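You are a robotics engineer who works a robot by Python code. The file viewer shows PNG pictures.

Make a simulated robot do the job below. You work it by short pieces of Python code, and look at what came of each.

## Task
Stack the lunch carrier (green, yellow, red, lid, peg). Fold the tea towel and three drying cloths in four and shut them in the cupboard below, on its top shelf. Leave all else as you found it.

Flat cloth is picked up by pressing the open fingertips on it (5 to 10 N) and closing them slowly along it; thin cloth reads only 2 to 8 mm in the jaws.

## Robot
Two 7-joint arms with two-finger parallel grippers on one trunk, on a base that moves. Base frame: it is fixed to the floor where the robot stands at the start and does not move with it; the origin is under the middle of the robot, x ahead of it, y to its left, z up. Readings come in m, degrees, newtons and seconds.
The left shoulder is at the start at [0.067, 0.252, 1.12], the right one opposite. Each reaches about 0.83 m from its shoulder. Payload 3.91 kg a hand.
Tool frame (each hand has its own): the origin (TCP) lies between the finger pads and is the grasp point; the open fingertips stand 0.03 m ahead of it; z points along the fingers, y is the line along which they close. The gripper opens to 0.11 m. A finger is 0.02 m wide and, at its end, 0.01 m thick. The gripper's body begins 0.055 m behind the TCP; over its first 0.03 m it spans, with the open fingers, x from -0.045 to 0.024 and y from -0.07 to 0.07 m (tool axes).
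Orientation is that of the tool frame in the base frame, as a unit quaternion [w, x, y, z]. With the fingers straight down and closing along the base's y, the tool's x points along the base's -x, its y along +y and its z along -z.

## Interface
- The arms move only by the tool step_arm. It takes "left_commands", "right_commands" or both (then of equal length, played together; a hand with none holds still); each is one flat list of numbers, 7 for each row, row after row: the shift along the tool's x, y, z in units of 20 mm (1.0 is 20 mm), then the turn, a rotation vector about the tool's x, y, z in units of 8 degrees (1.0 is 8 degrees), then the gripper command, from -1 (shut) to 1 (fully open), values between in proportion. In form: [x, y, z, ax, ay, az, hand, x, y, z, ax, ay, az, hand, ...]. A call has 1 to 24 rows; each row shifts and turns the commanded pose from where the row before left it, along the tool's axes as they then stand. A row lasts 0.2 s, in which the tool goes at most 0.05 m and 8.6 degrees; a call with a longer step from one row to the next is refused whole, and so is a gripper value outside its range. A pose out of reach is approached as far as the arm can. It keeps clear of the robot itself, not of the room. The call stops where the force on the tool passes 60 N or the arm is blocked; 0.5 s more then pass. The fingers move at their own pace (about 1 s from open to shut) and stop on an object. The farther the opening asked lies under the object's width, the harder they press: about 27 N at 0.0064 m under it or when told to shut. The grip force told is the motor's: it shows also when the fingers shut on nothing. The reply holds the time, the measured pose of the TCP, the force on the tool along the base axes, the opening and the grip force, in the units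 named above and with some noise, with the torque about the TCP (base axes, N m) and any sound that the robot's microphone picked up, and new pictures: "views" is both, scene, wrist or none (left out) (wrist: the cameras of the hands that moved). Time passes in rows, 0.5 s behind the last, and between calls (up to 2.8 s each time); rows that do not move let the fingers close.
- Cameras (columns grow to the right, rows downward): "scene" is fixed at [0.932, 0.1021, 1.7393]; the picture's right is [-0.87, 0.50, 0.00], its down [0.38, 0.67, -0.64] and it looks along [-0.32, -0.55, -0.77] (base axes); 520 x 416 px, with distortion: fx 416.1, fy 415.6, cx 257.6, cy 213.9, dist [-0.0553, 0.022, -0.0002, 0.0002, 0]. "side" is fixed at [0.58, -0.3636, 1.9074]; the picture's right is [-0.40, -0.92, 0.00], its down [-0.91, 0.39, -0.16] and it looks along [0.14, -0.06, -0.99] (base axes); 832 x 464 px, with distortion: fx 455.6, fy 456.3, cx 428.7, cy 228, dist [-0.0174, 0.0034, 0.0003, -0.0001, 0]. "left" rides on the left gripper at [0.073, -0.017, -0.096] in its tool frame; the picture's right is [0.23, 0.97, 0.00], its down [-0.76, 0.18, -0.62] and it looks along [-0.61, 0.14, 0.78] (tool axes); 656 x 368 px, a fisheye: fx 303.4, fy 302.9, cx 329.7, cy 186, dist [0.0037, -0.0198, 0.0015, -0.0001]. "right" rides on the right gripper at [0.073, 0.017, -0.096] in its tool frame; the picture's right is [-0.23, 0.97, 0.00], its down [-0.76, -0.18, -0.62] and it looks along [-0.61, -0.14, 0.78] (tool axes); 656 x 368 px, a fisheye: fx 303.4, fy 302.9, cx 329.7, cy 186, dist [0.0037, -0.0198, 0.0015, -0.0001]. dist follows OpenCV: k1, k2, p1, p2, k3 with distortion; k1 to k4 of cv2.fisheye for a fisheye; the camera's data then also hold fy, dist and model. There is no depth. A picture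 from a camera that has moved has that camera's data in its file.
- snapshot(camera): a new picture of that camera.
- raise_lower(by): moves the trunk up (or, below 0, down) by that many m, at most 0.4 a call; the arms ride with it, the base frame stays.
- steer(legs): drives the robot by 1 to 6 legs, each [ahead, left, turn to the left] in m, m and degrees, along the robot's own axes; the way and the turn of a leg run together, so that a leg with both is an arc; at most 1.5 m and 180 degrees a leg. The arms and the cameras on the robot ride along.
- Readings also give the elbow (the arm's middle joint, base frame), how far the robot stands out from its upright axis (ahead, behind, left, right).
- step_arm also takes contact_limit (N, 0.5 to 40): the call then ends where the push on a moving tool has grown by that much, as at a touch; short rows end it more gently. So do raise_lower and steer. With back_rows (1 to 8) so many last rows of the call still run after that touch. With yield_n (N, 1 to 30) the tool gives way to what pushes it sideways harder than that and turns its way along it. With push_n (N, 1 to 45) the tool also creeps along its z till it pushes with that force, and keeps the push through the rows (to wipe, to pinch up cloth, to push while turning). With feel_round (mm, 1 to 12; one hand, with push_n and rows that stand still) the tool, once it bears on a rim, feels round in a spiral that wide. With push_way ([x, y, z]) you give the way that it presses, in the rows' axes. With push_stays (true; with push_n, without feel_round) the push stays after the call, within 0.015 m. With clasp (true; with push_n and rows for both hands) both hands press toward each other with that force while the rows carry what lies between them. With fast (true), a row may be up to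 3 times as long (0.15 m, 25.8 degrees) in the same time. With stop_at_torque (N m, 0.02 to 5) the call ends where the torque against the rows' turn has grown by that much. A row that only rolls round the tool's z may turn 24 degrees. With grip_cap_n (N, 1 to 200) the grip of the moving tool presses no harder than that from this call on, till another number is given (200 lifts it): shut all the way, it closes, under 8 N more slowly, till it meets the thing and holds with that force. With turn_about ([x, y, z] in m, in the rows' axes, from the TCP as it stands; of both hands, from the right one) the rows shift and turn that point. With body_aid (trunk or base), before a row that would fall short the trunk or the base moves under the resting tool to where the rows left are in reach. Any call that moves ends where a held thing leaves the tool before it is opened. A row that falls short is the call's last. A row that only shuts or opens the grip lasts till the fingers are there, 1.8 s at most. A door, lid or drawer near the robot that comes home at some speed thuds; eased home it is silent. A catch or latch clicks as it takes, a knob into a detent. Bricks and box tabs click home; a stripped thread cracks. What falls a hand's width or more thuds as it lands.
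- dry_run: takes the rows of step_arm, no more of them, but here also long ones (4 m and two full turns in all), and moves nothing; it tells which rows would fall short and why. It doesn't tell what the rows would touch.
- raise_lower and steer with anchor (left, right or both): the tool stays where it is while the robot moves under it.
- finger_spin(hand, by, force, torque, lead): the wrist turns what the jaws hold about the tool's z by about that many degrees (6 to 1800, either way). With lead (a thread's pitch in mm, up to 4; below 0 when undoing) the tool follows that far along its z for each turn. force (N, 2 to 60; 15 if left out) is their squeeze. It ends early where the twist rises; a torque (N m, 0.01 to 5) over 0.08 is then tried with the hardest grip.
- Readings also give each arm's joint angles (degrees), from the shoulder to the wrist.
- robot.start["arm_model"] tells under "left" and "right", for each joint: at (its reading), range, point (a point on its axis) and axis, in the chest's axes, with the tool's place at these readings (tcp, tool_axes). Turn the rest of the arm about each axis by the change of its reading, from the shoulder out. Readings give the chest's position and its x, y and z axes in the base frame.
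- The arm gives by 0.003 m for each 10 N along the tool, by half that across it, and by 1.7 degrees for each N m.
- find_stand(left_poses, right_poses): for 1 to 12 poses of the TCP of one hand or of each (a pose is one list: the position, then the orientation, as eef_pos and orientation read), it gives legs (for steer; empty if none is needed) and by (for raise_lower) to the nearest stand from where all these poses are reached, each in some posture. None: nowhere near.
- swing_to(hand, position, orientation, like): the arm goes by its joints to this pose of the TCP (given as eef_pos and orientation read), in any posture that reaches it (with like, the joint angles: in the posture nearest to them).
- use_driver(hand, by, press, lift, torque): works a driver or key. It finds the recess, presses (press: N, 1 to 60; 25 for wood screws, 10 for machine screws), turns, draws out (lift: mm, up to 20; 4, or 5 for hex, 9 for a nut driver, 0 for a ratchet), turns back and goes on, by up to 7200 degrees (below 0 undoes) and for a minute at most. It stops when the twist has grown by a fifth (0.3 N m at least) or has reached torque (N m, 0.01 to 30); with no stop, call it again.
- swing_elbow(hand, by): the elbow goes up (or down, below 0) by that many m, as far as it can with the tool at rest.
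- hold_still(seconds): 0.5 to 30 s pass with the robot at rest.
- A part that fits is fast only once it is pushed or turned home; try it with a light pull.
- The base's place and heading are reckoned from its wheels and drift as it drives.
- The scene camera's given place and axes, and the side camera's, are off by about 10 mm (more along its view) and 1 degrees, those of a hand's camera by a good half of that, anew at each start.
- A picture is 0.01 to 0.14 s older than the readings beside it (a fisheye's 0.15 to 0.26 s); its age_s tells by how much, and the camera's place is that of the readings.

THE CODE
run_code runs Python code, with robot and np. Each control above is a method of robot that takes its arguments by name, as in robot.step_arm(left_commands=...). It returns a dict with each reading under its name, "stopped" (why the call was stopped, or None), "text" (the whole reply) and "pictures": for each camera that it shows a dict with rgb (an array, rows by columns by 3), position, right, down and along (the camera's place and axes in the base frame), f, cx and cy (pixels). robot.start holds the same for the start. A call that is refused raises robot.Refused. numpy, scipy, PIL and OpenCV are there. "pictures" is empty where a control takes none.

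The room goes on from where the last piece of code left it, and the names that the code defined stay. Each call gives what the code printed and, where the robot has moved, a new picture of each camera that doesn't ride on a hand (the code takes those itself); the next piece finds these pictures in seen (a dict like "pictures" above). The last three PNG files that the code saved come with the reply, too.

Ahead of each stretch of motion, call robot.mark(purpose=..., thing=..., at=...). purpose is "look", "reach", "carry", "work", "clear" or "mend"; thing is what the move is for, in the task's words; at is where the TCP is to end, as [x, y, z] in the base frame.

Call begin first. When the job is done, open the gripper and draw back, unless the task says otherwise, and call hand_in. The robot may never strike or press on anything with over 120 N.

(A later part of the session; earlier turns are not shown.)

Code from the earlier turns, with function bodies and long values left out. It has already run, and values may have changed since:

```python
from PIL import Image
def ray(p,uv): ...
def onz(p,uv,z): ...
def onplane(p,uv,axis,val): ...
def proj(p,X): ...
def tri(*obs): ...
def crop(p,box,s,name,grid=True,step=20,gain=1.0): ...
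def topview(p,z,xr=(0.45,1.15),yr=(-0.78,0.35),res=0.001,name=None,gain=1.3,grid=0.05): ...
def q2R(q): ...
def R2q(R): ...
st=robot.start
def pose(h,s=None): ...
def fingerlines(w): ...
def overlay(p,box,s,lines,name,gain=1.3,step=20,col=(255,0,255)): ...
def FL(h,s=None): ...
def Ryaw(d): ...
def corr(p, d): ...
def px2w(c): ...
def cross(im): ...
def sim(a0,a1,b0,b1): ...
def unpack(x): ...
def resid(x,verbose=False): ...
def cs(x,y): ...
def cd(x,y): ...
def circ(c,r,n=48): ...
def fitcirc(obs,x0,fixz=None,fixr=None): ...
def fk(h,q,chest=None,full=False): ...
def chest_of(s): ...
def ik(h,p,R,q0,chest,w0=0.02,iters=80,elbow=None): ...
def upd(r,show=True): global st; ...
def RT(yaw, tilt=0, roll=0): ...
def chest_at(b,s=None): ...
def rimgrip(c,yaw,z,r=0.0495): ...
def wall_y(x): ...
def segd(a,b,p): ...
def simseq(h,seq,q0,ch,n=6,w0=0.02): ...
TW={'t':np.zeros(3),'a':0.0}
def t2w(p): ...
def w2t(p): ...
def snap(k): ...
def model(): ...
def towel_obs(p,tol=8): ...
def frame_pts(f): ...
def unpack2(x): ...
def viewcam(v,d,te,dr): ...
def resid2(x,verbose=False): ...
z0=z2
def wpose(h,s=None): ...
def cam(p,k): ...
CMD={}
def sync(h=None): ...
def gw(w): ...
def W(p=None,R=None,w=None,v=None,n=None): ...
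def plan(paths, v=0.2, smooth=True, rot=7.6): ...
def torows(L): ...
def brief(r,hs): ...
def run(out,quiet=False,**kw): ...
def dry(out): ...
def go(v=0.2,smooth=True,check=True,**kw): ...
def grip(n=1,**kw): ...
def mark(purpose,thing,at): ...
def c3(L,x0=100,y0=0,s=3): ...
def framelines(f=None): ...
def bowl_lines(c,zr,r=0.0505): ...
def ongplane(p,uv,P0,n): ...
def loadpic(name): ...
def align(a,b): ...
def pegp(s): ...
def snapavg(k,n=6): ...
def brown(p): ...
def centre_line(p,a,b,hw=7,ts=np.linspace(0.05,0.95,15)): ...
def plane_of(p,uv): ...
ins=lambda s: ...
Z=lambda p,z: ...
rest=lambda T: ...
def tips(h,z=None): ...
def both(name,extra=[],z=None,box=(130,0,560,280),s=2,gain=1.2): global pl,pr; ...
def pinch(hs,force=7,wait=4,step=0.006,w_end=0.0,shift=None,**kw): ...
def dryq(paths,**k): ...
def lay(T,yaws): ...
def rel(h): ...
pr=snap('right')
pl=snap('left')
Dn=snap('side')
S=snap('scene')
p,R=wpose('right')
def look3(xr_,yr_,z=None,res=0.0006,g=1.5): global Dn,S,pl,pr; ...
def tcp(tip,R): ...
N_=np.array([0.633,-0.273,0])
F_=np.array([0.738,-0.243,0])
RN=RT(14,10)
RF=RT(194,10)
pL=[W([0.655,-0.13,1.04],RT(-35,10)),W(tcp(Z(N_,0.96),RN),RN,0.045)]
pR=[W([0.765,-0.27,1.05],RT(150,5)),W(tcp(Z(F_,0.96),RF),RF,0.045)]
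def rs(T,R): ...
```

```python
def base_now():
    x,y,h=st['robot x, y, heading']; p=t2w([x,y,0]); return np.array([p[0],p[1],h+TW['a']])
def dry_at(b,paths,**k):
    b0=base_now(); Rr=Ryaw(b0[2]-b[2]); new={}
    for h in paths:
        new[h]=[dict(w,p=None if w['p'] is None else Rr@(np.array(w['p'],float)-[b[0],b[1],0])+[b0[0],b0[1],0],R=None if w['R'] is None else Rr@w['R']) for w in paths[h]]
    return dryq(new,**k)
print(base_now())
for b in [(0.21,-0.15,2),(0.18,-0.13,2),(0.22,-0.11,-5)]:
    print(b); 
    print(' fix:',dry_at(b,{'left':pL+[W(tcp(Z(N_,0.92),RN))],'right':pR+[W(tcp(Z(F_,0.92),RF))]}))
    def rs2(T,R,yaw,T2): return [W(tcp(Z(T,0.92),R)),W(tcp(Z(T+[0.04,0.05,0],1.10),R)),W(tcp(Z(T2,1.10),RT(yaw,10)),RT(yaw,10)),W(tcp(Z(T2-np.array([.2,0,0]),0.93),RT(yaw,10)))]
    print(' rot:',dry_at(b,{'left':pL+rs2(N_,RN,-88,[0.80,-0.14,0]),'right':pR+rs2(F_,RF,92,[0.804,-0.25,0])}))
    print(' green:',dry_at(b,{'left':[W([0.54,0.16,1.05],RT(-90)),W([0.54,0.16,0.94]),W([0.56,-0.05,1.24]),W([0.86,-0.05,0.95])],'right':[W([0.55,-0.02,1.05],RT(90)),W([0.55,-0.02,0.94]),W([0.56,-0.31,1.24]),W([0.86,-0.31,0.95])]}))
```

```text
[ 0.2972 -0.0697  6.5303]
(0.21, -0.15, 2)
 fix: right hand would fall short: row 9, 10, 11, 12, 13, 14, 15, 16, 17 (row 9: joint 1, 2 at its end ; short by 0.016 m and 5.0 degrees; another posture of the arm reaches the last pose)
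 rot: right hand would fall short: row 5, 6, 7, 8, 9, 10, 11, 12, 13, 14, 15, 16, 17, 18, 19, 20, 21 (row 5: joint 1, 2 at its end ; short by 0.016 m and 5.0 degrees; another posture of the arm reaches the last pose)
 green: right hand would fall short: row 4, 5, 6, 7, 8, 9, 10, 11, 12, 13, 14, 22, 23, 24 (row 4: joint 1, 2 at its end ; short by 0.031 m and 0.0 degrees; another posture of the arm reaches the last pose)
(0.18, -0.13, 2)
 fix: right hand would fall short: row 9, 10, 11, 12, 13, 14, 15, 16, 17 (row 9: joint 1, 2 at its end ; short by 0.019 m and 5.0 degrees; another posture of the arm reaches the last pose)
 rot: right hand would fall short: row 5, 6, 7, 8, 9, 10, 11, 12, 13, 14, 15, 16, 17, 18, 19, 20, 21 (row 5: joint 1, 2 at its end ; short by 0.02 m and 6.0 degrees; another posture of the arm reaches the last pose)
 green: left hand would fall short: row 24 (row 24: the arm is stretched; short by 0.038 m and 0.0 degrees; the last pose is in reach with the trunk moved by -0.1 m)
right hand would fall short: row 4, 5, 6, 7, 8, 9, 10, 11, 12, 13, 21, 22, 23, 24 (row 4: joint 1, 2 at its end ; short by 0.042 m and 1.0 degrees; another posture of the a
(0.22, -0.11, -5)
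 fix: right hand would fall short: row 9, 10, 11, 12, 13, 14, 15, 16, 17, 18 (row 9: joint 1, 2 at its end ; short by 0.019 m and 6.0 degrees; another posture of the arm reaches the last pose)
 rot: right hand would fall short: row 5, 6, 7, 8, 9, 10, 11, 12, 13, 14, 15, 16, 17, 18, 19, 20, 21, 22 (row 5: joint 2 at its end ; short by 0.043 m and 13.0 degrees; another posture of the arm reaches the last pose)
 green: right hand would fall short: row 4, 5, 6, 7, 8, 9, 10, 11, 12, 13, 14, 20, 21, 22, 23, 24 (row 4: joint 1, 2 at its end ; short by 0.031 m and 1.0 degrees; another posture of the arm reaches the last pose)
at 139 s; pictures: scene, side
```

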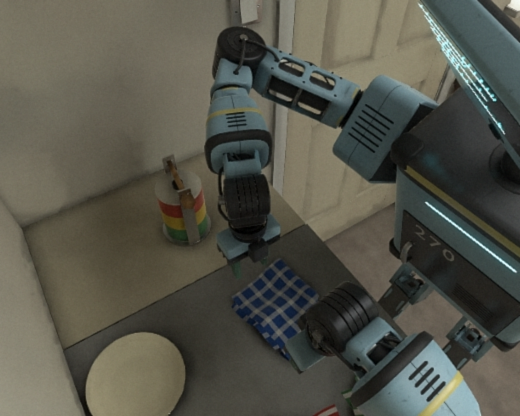

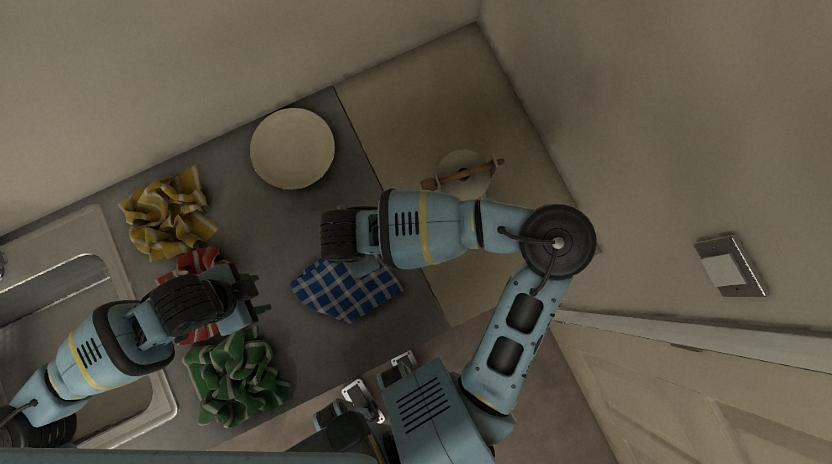

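```python
ch=chest_of(st)
def swing_sim(h,q0,q1,n=11):
    for t in np.linspace(0,1,n):
        q=np.array(q0)+(np.array(q1)-np.array(q0))*t; p_,R_,pts_,_=fk(h,q,chest_of(st),True)
        print('%.1f'%t,'tcp',p_.round(3),'z',R_[:,2].round(2),'wrist',pts_[5].round(3),'elbow',pts_[3].round(3))
for tgt,Rt in [(np.array([0.80,-0.22,1.13]),RT(120)),]:
    for q0 in ([110,25,-90,100,95,-85,-50],[135,30,-110,100,105,-75,-50]):
        q1,ep,er,pts_=ik('right',tgt,Rt,q0,ch,w0=0.0); print(q1.round(),ep,er)
        swing_sim('right',st['right_joint angles'],q1)
```

```text
[ 122.   42.  -87.  100.  101. -100.  -54.] 1.9493497634626404e-09 2.8475899956976586e-07
0.0 tcp [ 0.71  -0.281  1.041] z [-0.  0. -1.] wrist [ 0.711 -0.282  1.231] elbow [ 0.579 -0.553  1.299]
0.1 tcp [ 0.728 -0.36   1.066] z [ 0.05 -0.03 -1.  ] wrist [ 0.719 -0.354  1.255] elbow [ 0.524 -0.588  1.309]
0.2 tcp [ 0.728 -0.421  1.077] z [ 0.07  0.   -1.  ] wrist [ 0.715 -0.422  1.266] elbow [ 0.476 -0.615  1.293]
0.3 tcp [ 0.722 -0.457  1.071] z [ 0.07  0.09 -0.99] wrist [ 0.708 -0.474  1.26 ] elbow [ 0.444 -0.633  1.257]
0.4 tcp [ 0.722 -0.462  1.055] z [ 0.07  0.21 -0.98] wrist [ 0.71  -0.502  1.241] elbow [ 0.435 -0.639  1.212]
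0.5 tcp [ 0.732 -0.44   1.04 ] z [ 0.04  0.32 -0.95] wrist [ 0.725 -0.501  1.219] elbow [ 0.451 -0.634  1.169]
0.6 tcp [ 0.749 -0.397  1.034] z [-0.01  0.4  -0.92] wrist [ 0.751 -0.472  1.208] elbow [ 0.488 -0.618  1.139]
0.7 tcp [ 0.768 -0.343  1.042] z [-0.06  0.41 -0.91] wrist [ 0.78  -0.42   1.215] elbow [ 0.537 -0.592  1.133]
0.8 tcp [ 0.782 -0.289  1.063] z [-0.1   0.34 -0.93] wrist [ 0.801 -0.354  1.24 ] elbow [ 0.587 -0.559  1.153]
0.9 tcp [ 0.792 -0.246  1.093] z [-0.08  0.2  -0.98] wrist [ 0.808 -0.284  1.278] elbow [ 0.628 -0.522  1.198]
1.0 tcp [ 0.8  -0.22  1.13] z [-0. -0. -1.] wrist [ 0.8  -0.22  1.32] elbow [ 0.649 -0.483  1.263]
[ 139.   40. -111.  100.  112.  -86.  -58.] 9.890638581759644e-12 1.689327924433572e-09
0.0 tcp [ 0.71  -0.281  1.041] z [-0.  0. -1.] wrist [ 0.711 -0.282  1.231] elbow [ 0.579 -0.553  1.299]
0.1 tcp [ 0.726 -0.361  1.064] z [ 0.04 -0.01 -1.  ] wrist [ 0.719 -0.359  1.254] elbow [ 0.521 -0.589  1.31 ]
0.2 tcp [ 0.725 -0.42   1.072] z [ 0.06  0.05 -1.  ] wrist [ 0.713 -0.43   1.261] elbow [ 0.47  -0.617  1.292]
0.3 tcp [ 0.72  -0.447  1.062] z [ 0.07  0.18 -0.98] wrist [ 0.706 -0.481  1.249] elbow [ 0.439 -0.635  1.253]
0.4 tcp [ 0.723 -0.44   1.044] z [ 0.06  0.32 -0.94] wrist [ 0.711 -0.502  1.224] elbow [ 0.436 -0.639  1.206]
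0.5 tcp [ 0.736 -0.404  1.031] z [ 0.03  0.45 -0.89] wrist [ 0.731 -0.489  1.201] elbow [ 0.459 -0.631  1.165]
0.6 tcp [ 0.753 -0.349  1.031] z [-0.04  0.52 -0.85] wrist [ 0.76  -0.448  1.193] elbow [ 0.504 -0.612  1.144]
0.7 tcp [ 0.766 -0.291  1.044] z [-0.11  0.51 -0.86] wrist [ 0.787 -0.387  1.207] elbow [ 0.556 -0.584  1.152]
0.8 tcp [ 0.776 -0.243  1.065] z [-0.14  0.4  -0.9 ] wrist [ 0.803 -0.32   1.237] elbow [ 0.603 -0.55   1.19 ]
0.9 tcp [ 0.785 -0.217  1.092] z [-0.11  0.23 -0.97] wrist [ 0.806 -0.261  1.276] elbow [ 0.63  -0.513  1.252]
1.0 tcp [ 0.8  -0.22  1.13] z [-0. -0. -1.] wrist [ 0.8  -0.22  1.32] elbow [ 0.629 -0.477  1.33 ]
at 139 s; pictures: none, as the robot has not moved
```

```python
qa,ep,er,_=ik('right',np.array([0.70,-0.25,1.21]),RT(110),st['right_joint angles'],ch,w0=0.0); print(qa.round(),ep)
q1,ep,er,pts_=ik('right',np.array([0.76,-0.20,1.21]),RT(130),[140,35,-110,105,115,-88,-50],ch,w0=0.0); print(q1.round(),ep)
swing_sim('right',qa,q1)
print(dryq({'right':[W([0.70,-0.25,1.21],RT(110))]}))
```

```text
[-25. 130.  72. 116. 123. -94. -41.] 2.910665058717588e-10
[ 146.   39. -104.  101.  119.  -94.  -63.] 9.98160165378081e-12
0.0 tcp [ 0.7  -0.25  1.21] z [-0.  0. -1.] wrist [ 0.7  -0.25  1.4 ] elbow [ 0.567 -0.526  1.364]
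0.1 tcp [ 0.711 -0.334  1.23 ] z [ 0.06  0.03 -1.  ] wrist [ 0.7   -0.339  1.42 ] elbow [ 0.503 -0.571  1.365]
0.2 tcp [ 0.707 -0.403  1.233] z [ 0.1   0.13 -0.99] wrist [ 0.689 -0.427  1.42 ] elbow [ 0.451 -0.607  1.337]
0.3 tcp [ 0.702 -0.445  1.215] z [ 0.12  0.27 -0.95] wrist [ 0.68  -0.497  1.396] elbow [ 0.423 -0.63   1.288]
0.4 tcp [ 0.707 -0.451  1.187] z [ 0.11  0.43 -0.9 ] wrist [ 0.686 -0.532  1.357] elbow [ 0.425 -0.64   1.234]
0.5 tcp [ 0.722 -0.424  1.164] z [ 0.06  0.55 -0.83] wrist [ 0.712 -0.528  1.322] elbow [ 0.454 -0.635  1.191]
0.6 tcp [ 0.741 -0.371  1.155] z [-0.03  0.6  -0.8 ] wrist [ 0.747 -0.486  1.306] elbow [ 0.502 -0.617  1.17 ]
0.7 tcp [ 0.753 -0.308  1.161] z [-0.12  0.57 -0.81] wrist [ 0.775 -0.416  1.315] elbow [ 0.556 -0.587  1.181]
0.8 tcp [ 0.756 -0.25   1.174] z [-0.16  0.45 -0.88] wrist [ 0.787 -0.335  1.341] elbow [ 0.601 -0.551  1.221]
0.9 tcp [ 0.756 -0.21   1.189] z [-0.12  0.25 -0.96] wrist [ 0.779 -0.258  1.371] elbow [ 0.623 -0.511  1.286]
1.0 tcp [ 0.76 -0.2   1.21] z [-0. -0. -1.] wrist [ 0.76 -0.2   1.4 ] elbow [ 0.615 -0.47   1.362]
every row is in reach
at 139 s; pictures: scene, side
```

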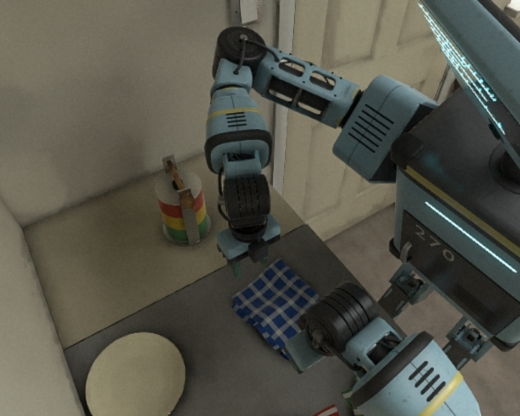

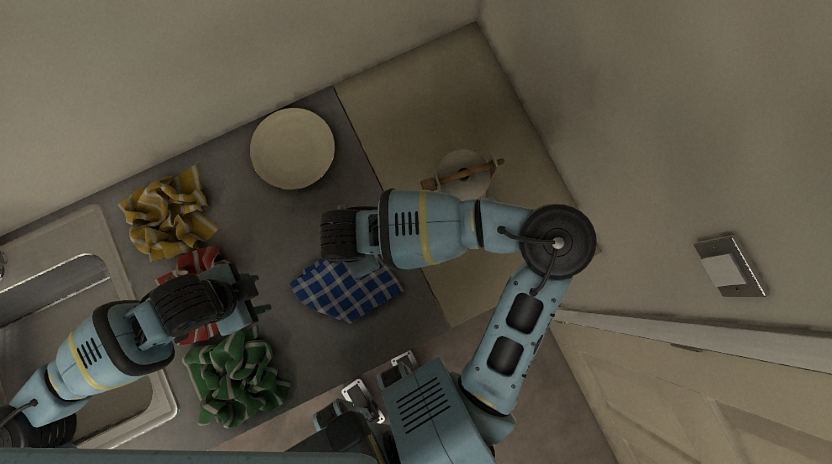

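```python
mark('mend','tea towel',tcp(Z(F_,0.92),RF))
r=go(right=[W([0.70,-0.255,1.24],RT(110),0.045)])
tgt=np.array([0.775,-0.22,1.23]);Rt=RT(135)
q1,ep,er,pts_=ik('right',w2t(tgt),Rt,[146,39,-104,101,119,-94,-63],ch,w0=0.0); print(q1.round(),ep)
r=upd(robot.swing_to(hand='right',position=[float(v) for v in w2t(tgt)],orientation=R2q(Rt),like=[float(v) for v in q1]),False); sync(); brief(r,['right'])
for b in [(0.21,-0.15,2),(0.22,-0.12,2)]:
    print(b); 
    print(' fix:',dry_at(b,{'left':pL+[W(tcp(Z(N_,0.92),RN))],'right':pR+[W(tcp(Z(F_,0.92),RF))]}))
    print(' rot:',dry_at(b,{'left':pL+rs2(N_,RN,-88,[0.80,-0.14,0]),'right':pR+rs2(F_,RF,92,[0.804,-0.25,0])}))
    print(' green:',dry_at(b,{'left':[W([0.54,0.16,1.05],RT(-90)),W([0.54,0.16,0.94]),W([0.56,-0.05,1.24]),W([0.86,-0.05,0.95])],'right':[W([0.55,-0.02,1.05],RT(90)),W([0.55,-0.02,0.94]),W([0.56,-0.31,1.24]),W([0.86,-0.31,0.95])]}))
```

```text
right pos [ 0.7    -0.2553  1.2397] z [ 0.  0. -1.] y [-0.94 -0.34 -0.  ] w 0.0442 gf 0.0 F [0.0, -0.2, -0.1] T [0.04, 0.01, 0.0] q [-22 132  72 112 126 -97 -43] elbow [0.5602, -0.5221, 1.3771]
  > right joints allow a turn about the tool's z of: [230.0, -140.0]
  > stops so far: 1
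[ 146.   39. -103.   96.  119.  -98.  -73.] 3.4153883945293456e-13
Traceback (most recent call last):
  File "code75", line 6, in <module>
    r=upd(robot.swing_to(hand='right',position=[float(v) for v in w2t(tgt)],orientation=R2q(Rt),like=[float(v) for v in q1]),False); sync(); brief(r,['right'])
          ~~~~~~~~~~~~~~^^^^^^^^^^^^^^^^^^^^^^^^^^^^^^^^^^^^^^^^^^^^^^^^^^^^^^^^^^^^^^^^^^^^^^^^^^^^^^^^^^^^^^^^^^^^^^^^^^^^
Refused: it found no way there; nothing moved
at 141 s; pictures: scene, side
```

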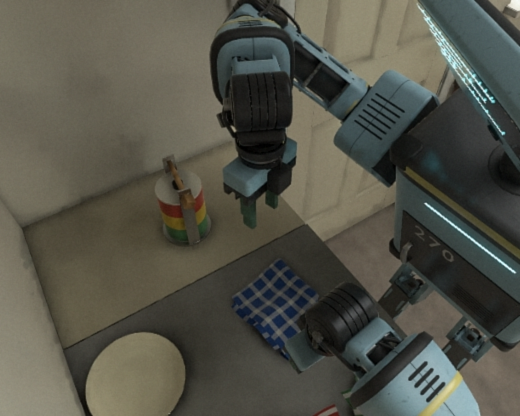

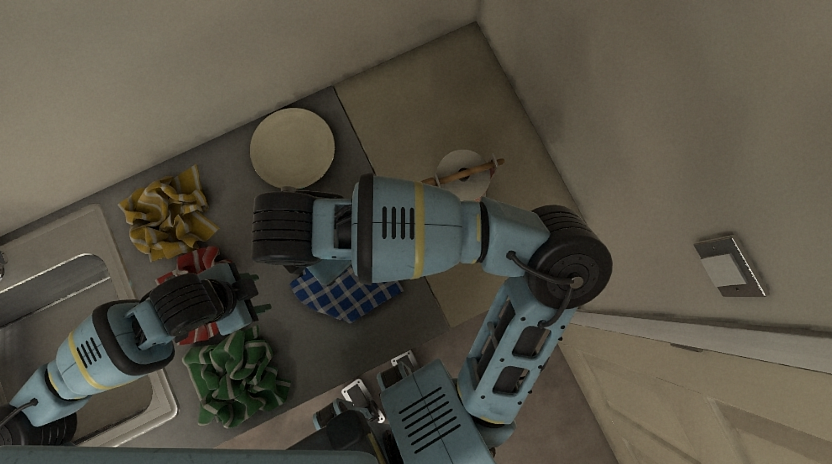

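```python
q0=np.array(st['right_joint angles']); p0=fk('right',q0,ch)[0]; res_=[]
for x in (0.70,0.76,0.82):
  for y in (-0.25,-0.3,-0.36):
    for z in (1.14,1.18,1.22):
      for qg in ([115,45,-80,100,100,-105,-70],[135,45,-105,100,112,-92,-70],[150,45,-115,100,120,-85,-70]):
        tg=np.array([x,y,z]); q1,ep,er,_=ik('right',tg,RT(130),qg,ch,w0=0.0,iters=30)
        if ep>1e-3 or q1[5]<-111: continue
        Ps=[fk('right',q0+(q1-q0)*t,ch) for t in np.linspace(0,1,21)]
        dev=max(segd(p0,tg,P_[0]) for P_ in Ps); sink=min(p0[2],z)-min(P_[0][2] for P_ in Ps)
        clr=min(segd(np.array([.765,-.44,1.09]),np.array([.75,-.59,1.1]),P_[0]+0.03*P_[1][:,2]) for P_ in Ps)
        res_.append((dev,sink,clr,tg,q1))
ok=[v for v in res_ if v[0]<0.18 and v[1]<0.035 and v[2]>0.075]
for v in sorted(ok,key=lambda v:v[0])[:14]: print(np.round(v[:3],3),v[3],v[4].round())
print(len(ok))
```

```text
[0.124 0.021 0.097] [ 0.7  -0.36  1.18] [ 162.   67. -120.  119.  116.  -98.  -75.]
[0.125 0.033 0.109] [ 0.7  -0.36  1.22] [ 151.   67. -101.  115.  117. -108.  -72.]
[0.127 0.018 0.097] [ 0.7  -0.36  1.18] [ 149.   69. -104.  119.  113. -103.  -72.]
[0.137 0.004 0.088] [ 0.7  -0.36  1.14] [ 117.   71.  -74.  123.  105. -108.  -69.]
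[0.137 0.009 0.088] [ 0.7  -0.36  1.14] [ 159.   69. -123.  123.  112.  -93.  -74.]
[0.139 0.007 0.088] [ 0.7  -0.36  1.14] [ 145.   71. -107.  123.  109.  -98.  -72.]
[0.158 0.034 0.113] [ 0.7  -0.3   1.22] [ 161.   56. -115.  116.  123.  -96.  -68.]
[0.16  0.017 0.103] [ 0.7  -0.3   1.18] [ 159.   58. -117.  120.  119.  -92.  -67.]
[0.163 0.033 0.113] [ 0.7  -0.3   1.22] [ 149.   58.  -99.  116.  120. -103.  -64.]
[0.164 0.017 0.102] [ 0.7  -0.3   1.18] [ 146.   60. -102.  120.  116.  -98.  -64.]
[0.168 0.018 0.102] [ 0.7  -0.3   1.18] [ 122.   60.  -73.  120.  111. -110.  -58.]
[0.169 0.006 0.092] [ 0.7  -0.3   1.14] [ 156.   59. -120.  124.  115.  -87.  -66.]
[0.172 0.006 0.091] [ 0.7  -0.3   1.14] [ 143.   62. -105.  124.  111.  -94.  -63.]
[0.175 0.007 0.092] [ 0.7  -0.3   1.14] [ 118.   62.  -75.  124.  106. -106.  -59.]
14
at 141 s; pictures: none, as the robot has not moved
```

```python
r=upd(robot.swing_to(hand='right',position=[0.70,-0.30,1.18],orientation=R2q(RT(130)),like=[146.,60,-102,120,116,-98,-64]),False); sync(); brief(r,['right'])
pR=[W([0.765,-0.27,1.08],RT(165,5)),W(tcp(Z(F_,0.96),RF),RF,0.045)]
for b in [(0.21,-0.15,2),(0.22,-0.12,2)]:
    print(b); 
    print(' fix:',dry_at(b,{'left':pL+[W(tcp(Z(N_,0.92),RN))],'right':pR+[W(tcp(Z(F_,0.92),RF))]}))
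    print(' rot:',dry_at(b,{'left':pL+rs2(N_,RN,-88,[0.80,-0.14,0]),'right':pR+rs2(F_,RF,92,[0.804,-0.25,0])}))
    print(' green:',dry_at(b,{'left':[W([0.54,0.16,1.05],RT(-90)),W([0.54,0.16,0.94]),W([0.56,-0.05,1.24]),W([0.86,-0.05,0.95])],'right':[W([0.55,-0.02,1.05],RT(90)),W([0.55,-0.02,0.94]),W([0.56,-0.31,1.24]),W([0.86,-0.31,0.95])]}))
```

```text
right pos [ 0.6985 -0.3033  1.1781] z [-0. -0. -1.] y [-0.77 -0.64  0.  ] w 0.0442 gf 0.0 F [0.1, -0.4, 0.0] T [0.05, 0.02, 0.0] q [ 141   60  -96  120  115 -101  -62] elbow [0.561, -0.567, 1.3]
  > stops so far: 1
(0.21, -0.15, 2)
 fix: every row is in reach
 rot: every row is in reach
 green: every row is in reach
(0.22, -0.12, 2)
 fix: every row is in reach
 rot: every row is in reach
 green: every row is in reach
at 148 s; pictures: scene, side
```

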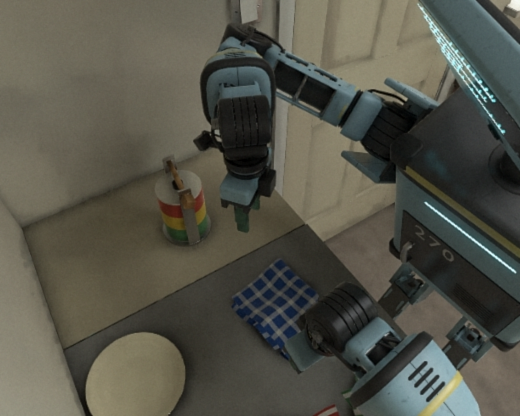

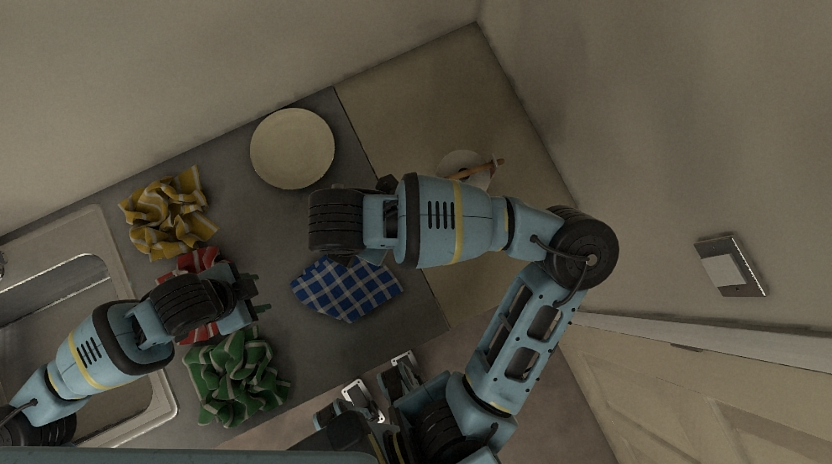

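```python
mark('mend','tea towel',tcp(Z(F_,0.92),RF))
r=upd(robot.steer(legs=[[-0.0805,-0.044,-4.5]]),False); sync(); brief(r,['left','right']); print(base_now())
look3((0.48,0.85),(-0.42,-0.03))
```

```text
left pos [ 0.6324 -0.1524  1.0495] z [-0.01 -0.17 -0.99] y [ 1.   -0.05 -0.  ] w 0.0505 gf 0.0 F [0.3, -0.7, -0.4] T [0.08, 0.04, 0.01] q [108  12 -84 100  91 -87  -6] elbow [0.585, 0.1851, 1.201]
right pos [ 0.6022 -0.3846  1.1776] z [ 0.  0. -1.] y [-0.82 -0.57  0.  ] w 0.0442 gf 0.1 F [0.1, -0.1, -0.1] T [0.01, 0.01, 0.01] q [ 141   61  -96  120  115 -101  -62] elbow [0.4429, -0.637, 1.3]
  > stops so far: 1
[ 0.22   -0.1188  1.7303]
at 150 s; pictures: scene, side, a.png, b.png
```

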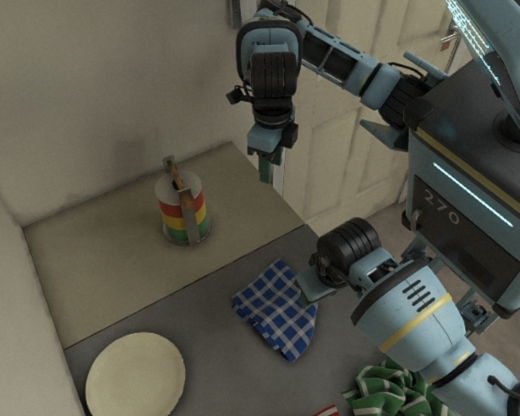

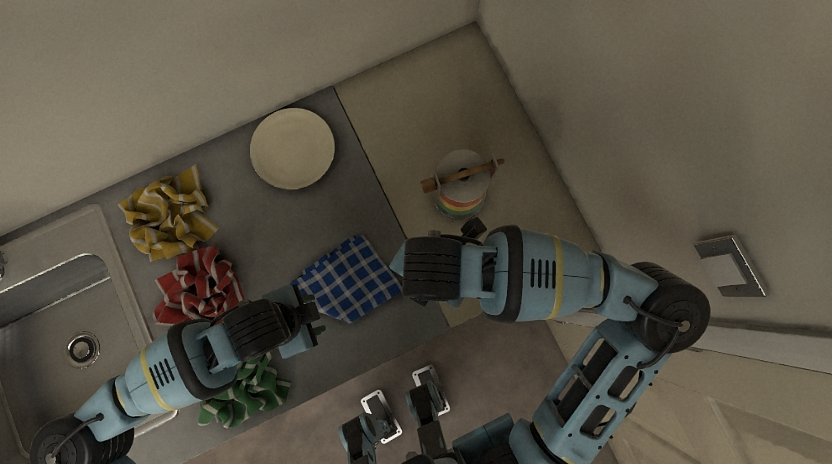

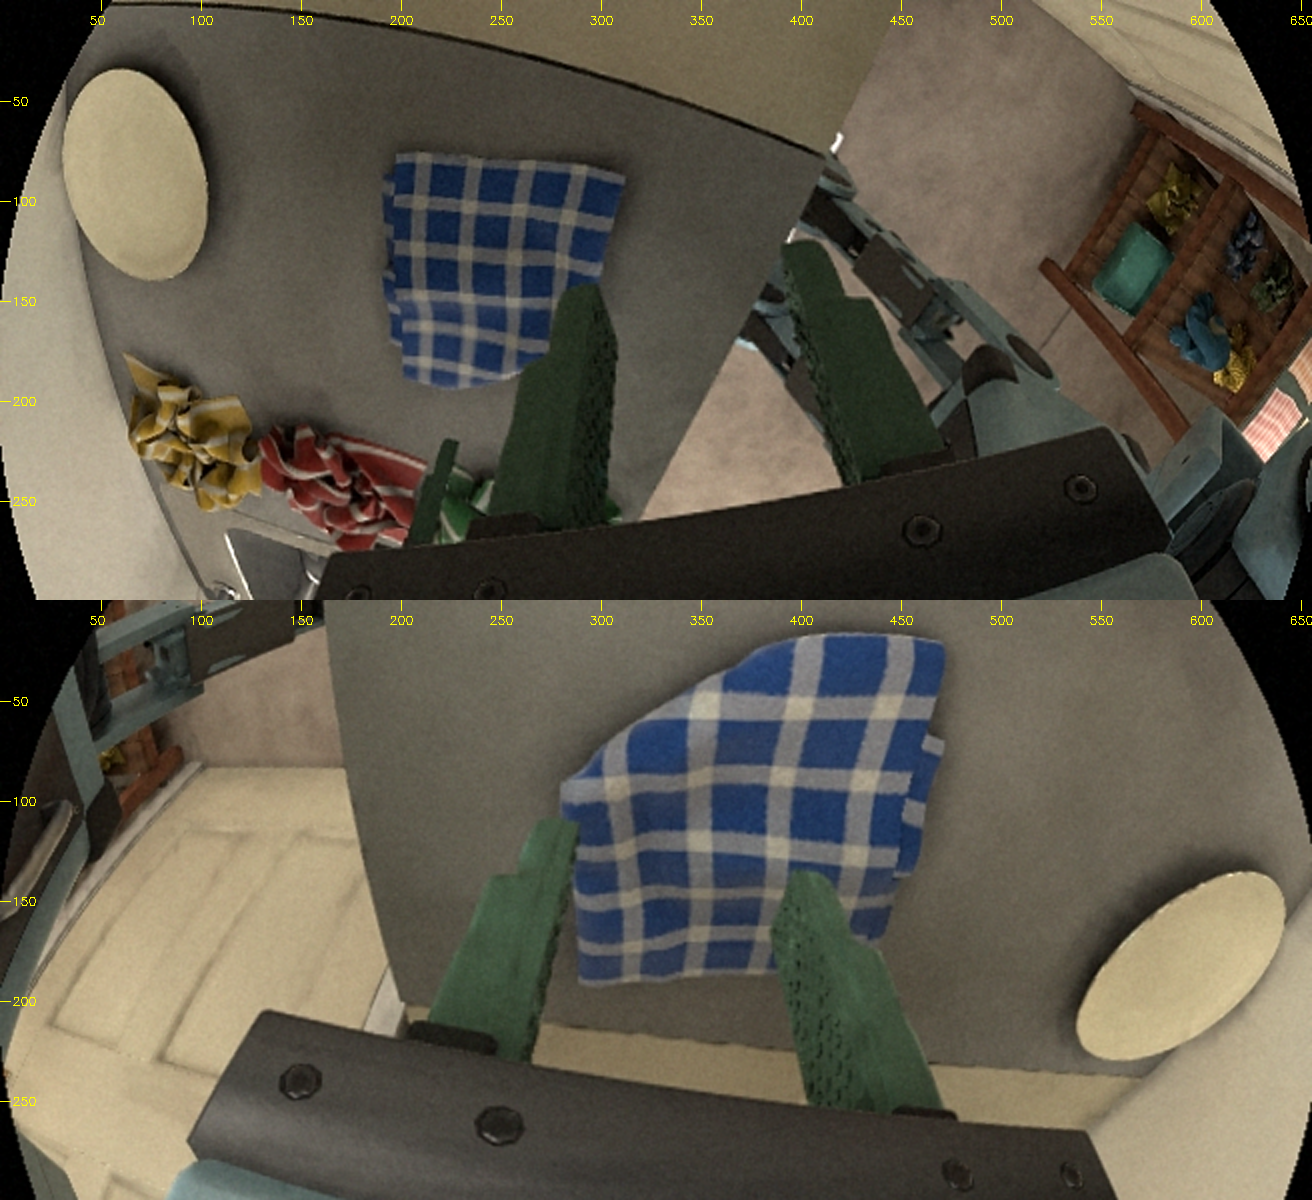

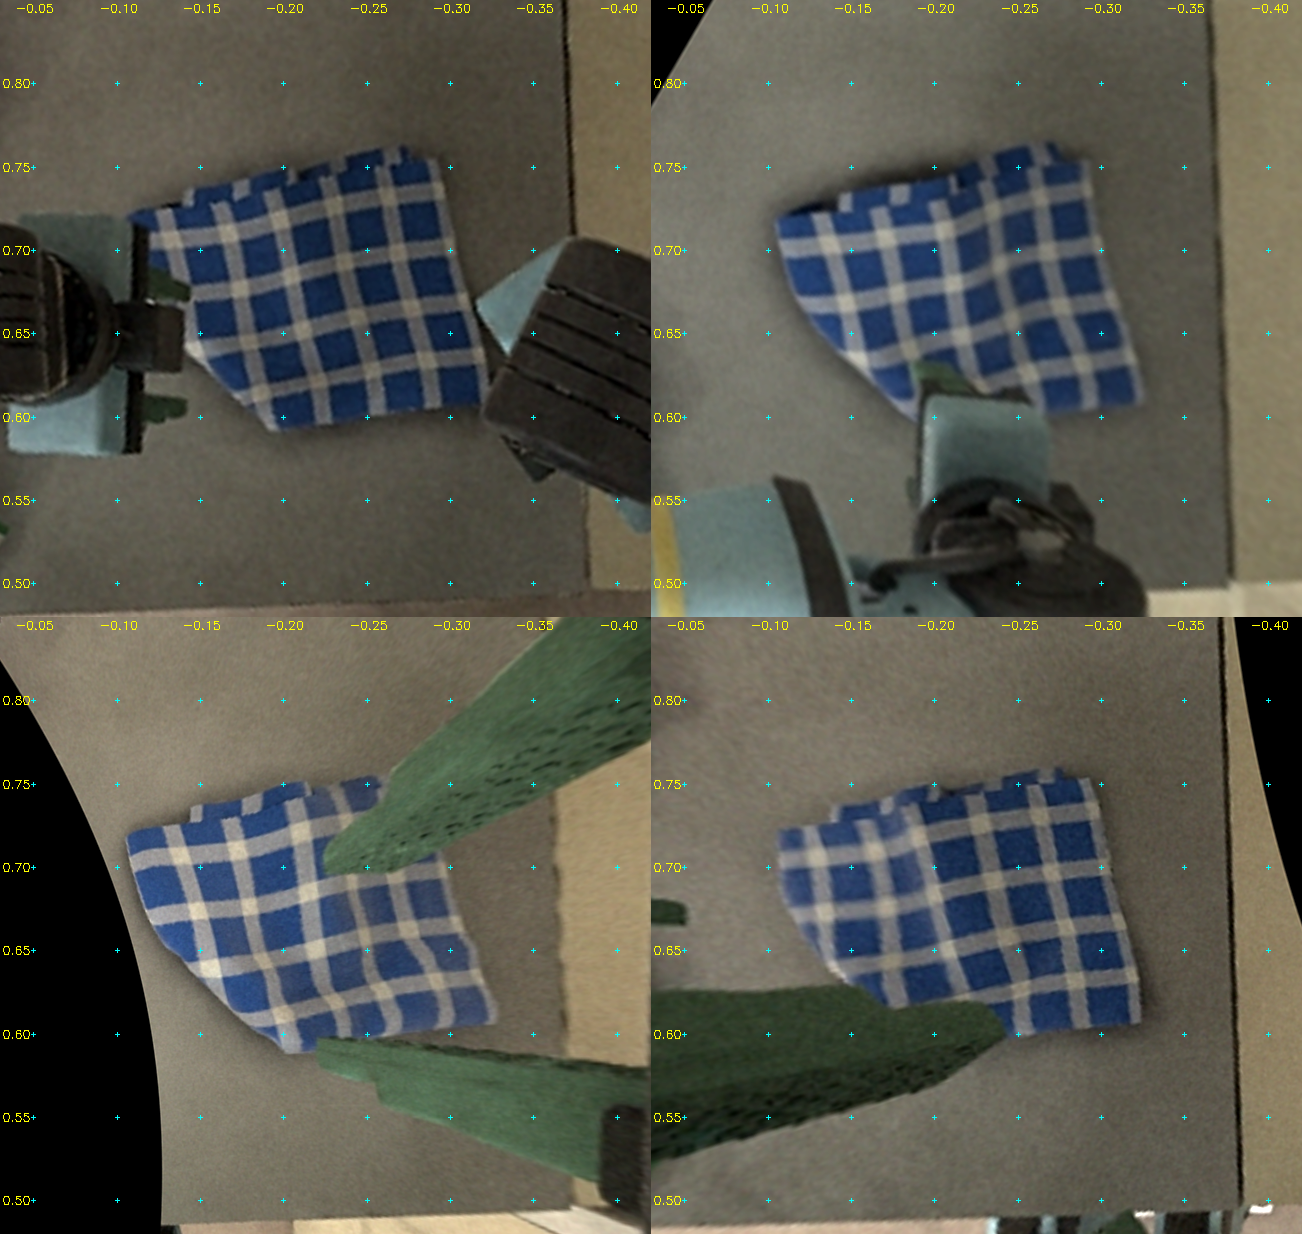

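```python
pR=[W([0.735,-0.315,1.11],RT(165,5)),W([0.765,-0.25,1.03],RF),W(tcp(Z(F_,0.945),RF),RF,0.045)]
pL=[W([0.625,-0.16,1.04],RT(-45,10)),W([0.615,-0.24,1.01],RT(-5,10)),W(tcp(Z(N_,0.945),RN),RN,0.045)]
mark('mend','tea towel',tcp(Z(F_,0.92),RF))
r=go(left=pL,right=pR)
both('a.png',z=z0+.008,box=(100,0,600,300))
```

```text
left pos [ 0.6274 -0.2748  0.9746] z [ 0.17  0.04 -0.98] y [-0.24  0.97  0.  ] w 0.0445 gf 0.0 F [0.3, 0.2, 0.1] T [-0.05, 0.06, 0.02] q [104 -16 -92  76  76 -90 105] elbow [0.5691, 0.0273, 1.174]
right pos [ 0.742  -0.2421  0.9752] z [-0.17 -0.04 -0.99] y [ 0.24 -0.97  0.  ] w 0.0442 gf 0.0 F [0.6, -0.2, 0.7] T [0.03, 0.06, 0.0] q [ 112   25 -101   82  101  -88 -137] elbow [0.588, -0.4722, 1.212]
  > left joints allow a turn about the tool's z of: [230.0, -70.0]
  > right joints allow a turn about the tool's z of: [320.0, -30.0]
  > stops so far: 1
at 154 s; pictures: scene, side, a.png
```

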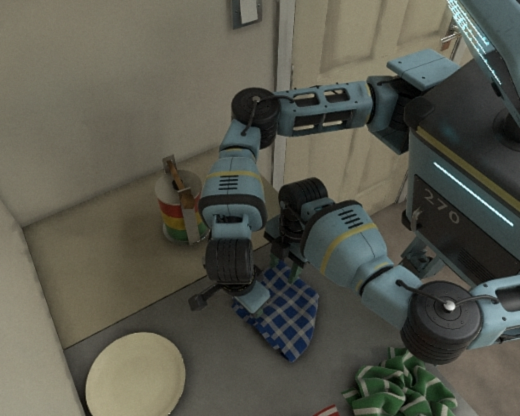

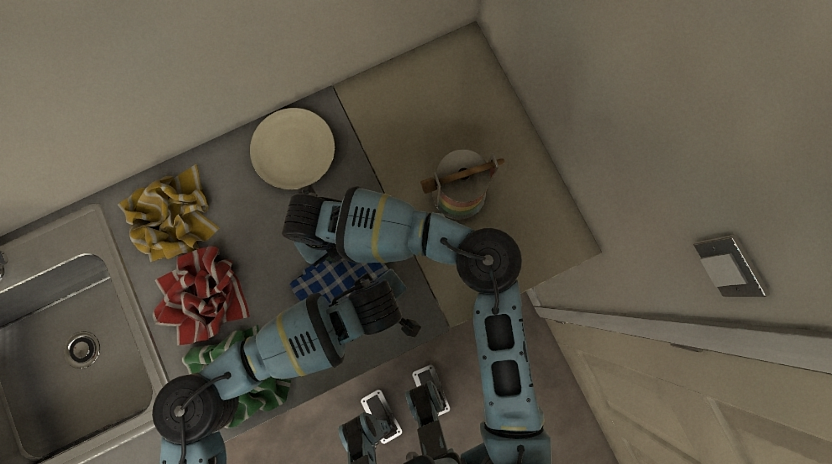

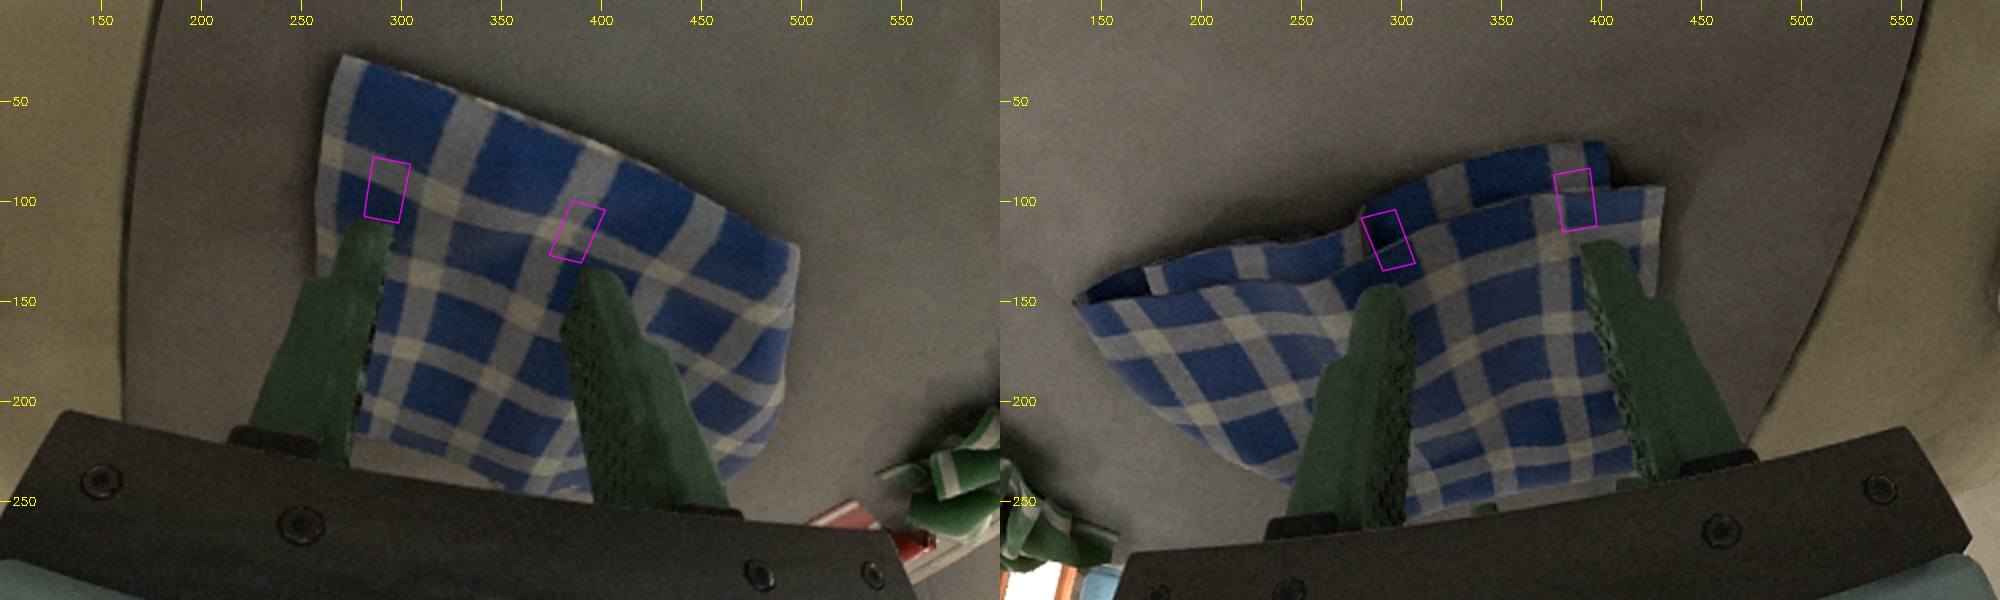

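```python
dE=Ryaw(14)@np.array([1.,0,0]); nE=Ryaw(14)@np.array([0,1.,0])
N2=N_-0.008*dE; F2=F_-0.008*dE
_run=run
def run(out,quiet=False,**kw):
    r=_run(out,quiet,**kw)
    if kw.get('push_n') and not r['stopped']:
        for h in out:
            p,R=pose(h); way=R@np.array(kw.get('push_way',[0,0,1.])); CMD[h]=(p+way*0.0005*kw['push_n'],R)
    return r
r=go(left=[W(tcp(Z(N2,0.9235),RN),v=0.06)],right=[W(tcp(Z(F2,0.9235),RF),v=0.06)],quiet=True)
r=pinch(['left','right'],force=8,wait=4)
both('a.png',box=(100,0,600,300))
```

```text
left pos [ 0.6212 -0.2763  0.9444] z [ 0.17  0.04 -0.98] y [-0.25  0.97 -0.  ] w 0.0083 gf 13.9 F [1.0, 0.6, 8.6] T [0.03, 0.06, 0.02] q [101 -16 -95  76  73 -88 106] elbow [0.5661, 0.025, 1.1549]
right pos [ 0.7331 -0.2439  0.9479] z [-0.17 -0.04 -0.98] y [ 0.24 -0.97  0.  ] w 0.0076 gf 18.1 F [-1.1, -0.5, 8.8] T [0.01, 0.07, -0.01] q [ 109   26 -101   83   98  -86 -136] elbow [0.5869, -0.4759, 1.196]
  > left_mean force: [0.44, 0.93, 7.57]
  > right_mean force: [-0.02, -0.11, 7.43]
  > left joints allow a turn about the tool's z of: [150.0, -70.0]
  > right joints allow a turn about the tool's z of: [320.0, -30.0]
  > stops so far: 1
at 164 s; pictures: scene, side, a.png
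```

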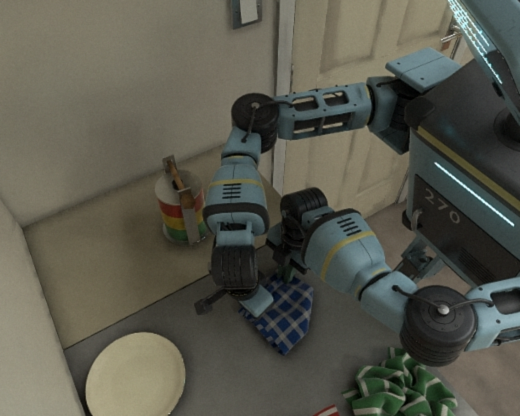

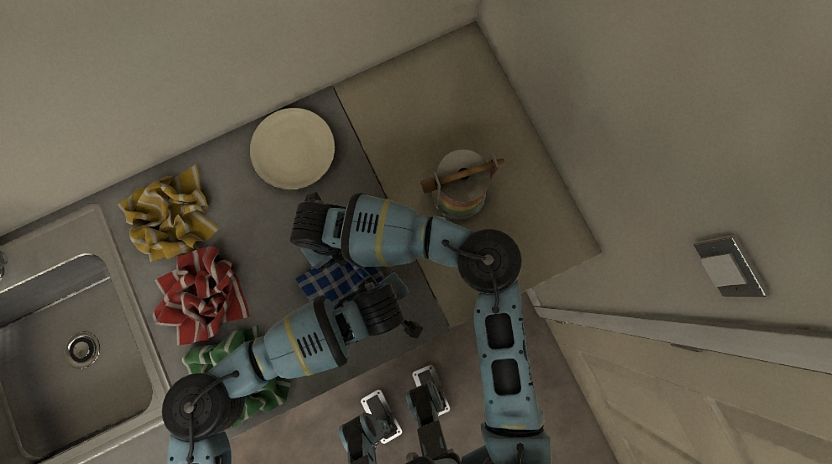

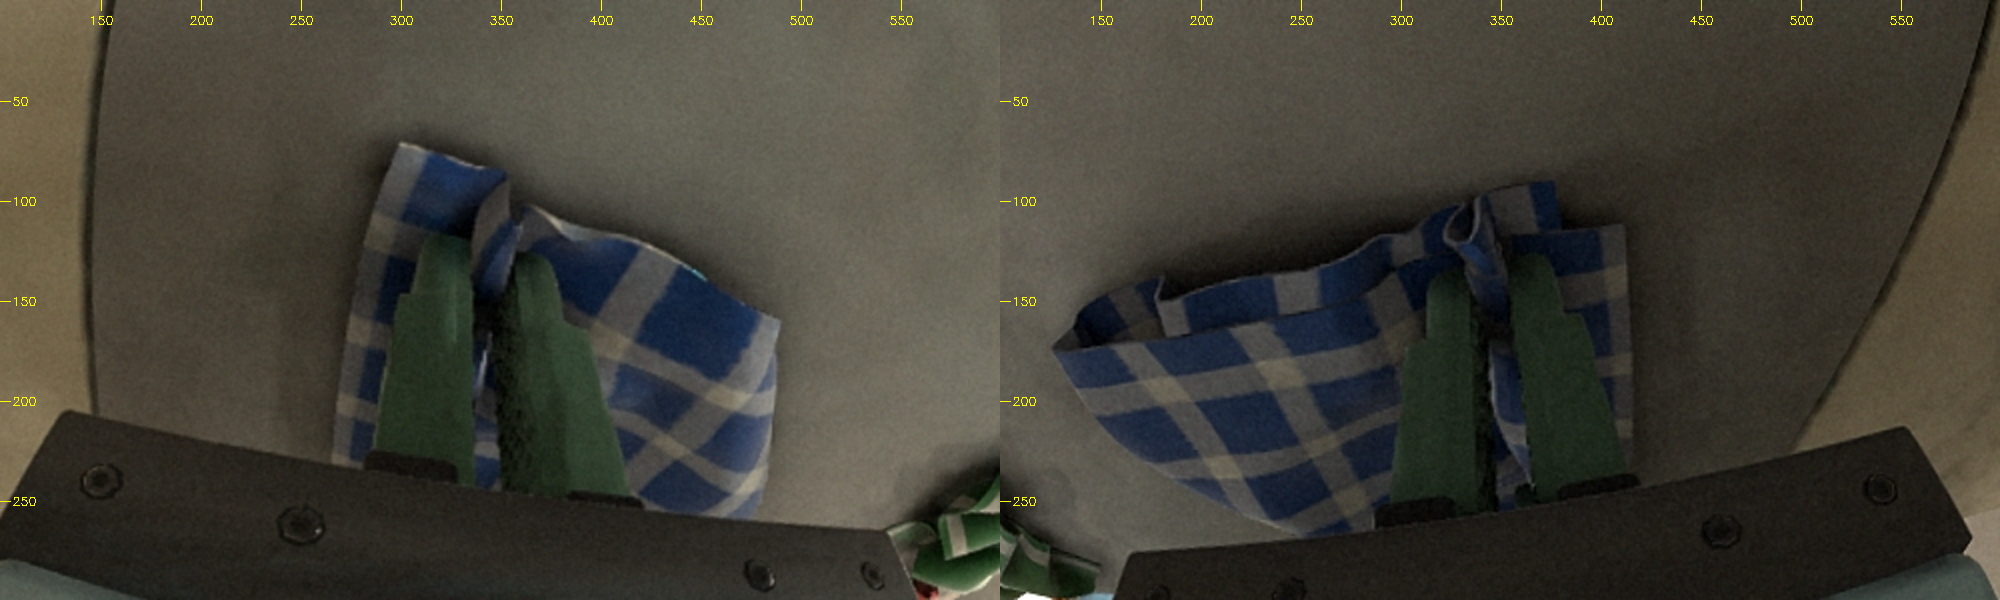

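```python
up=0.11*nE+0.03*dE
mark('mend','tea towel',tcp(Z(F2+up,1.09),RF))
r=go(left=[W(tcp(Z(N2+.005*nE,0.94),RN),v=0.1),W(tcp(Z(N2+up,1.09),RN),v=0.14)],right=[W(tcp(Z(F2+.005*nE,0.94),RF),v=0.1),W(tcp(Z(F2+up,1.09),RF),v=0.14)]); sync()
both('a.png',box=(100,0,600,300))
S=snap('scene'); crop(S,(180,250,380,416),5,'c.png',gain=1.5);
```

```text
left pos [ 0.6248 -0.1618  1.1206] z [ 0.17  0.04 -0.98] y [-0.25  0.97 -0.  ] w 0.0071 gf 10.8 F [6.0, 1.5, -0.5] T [0.0, -0.01, 0.02] q [120   4 -83  98  92 -99 107] elbow [0.582, 0.1391, 1.2659]
right pos [ 0.7366 -0.1307  1.1197] z [-0.18 -0.05 -0.98] y [ 0.24 -0.97  0.  ] w 0.0073 gf 17.4 F [-5.0, -2.1, 0.9] T [0.04, 0.18, -0.03] q [ 122    8  -92   66  110 -102 -132] elbow [0.597, -0.3711, 1.2761]
  > left joints allow a turn about the tool's z of: [200.0, -60.0]
  > right joints allow a turn about the tool's z of: [330.0, -40.0]
  > stops so far: 1
at 168 s; pictures: scene, side, a.png, c.png
```

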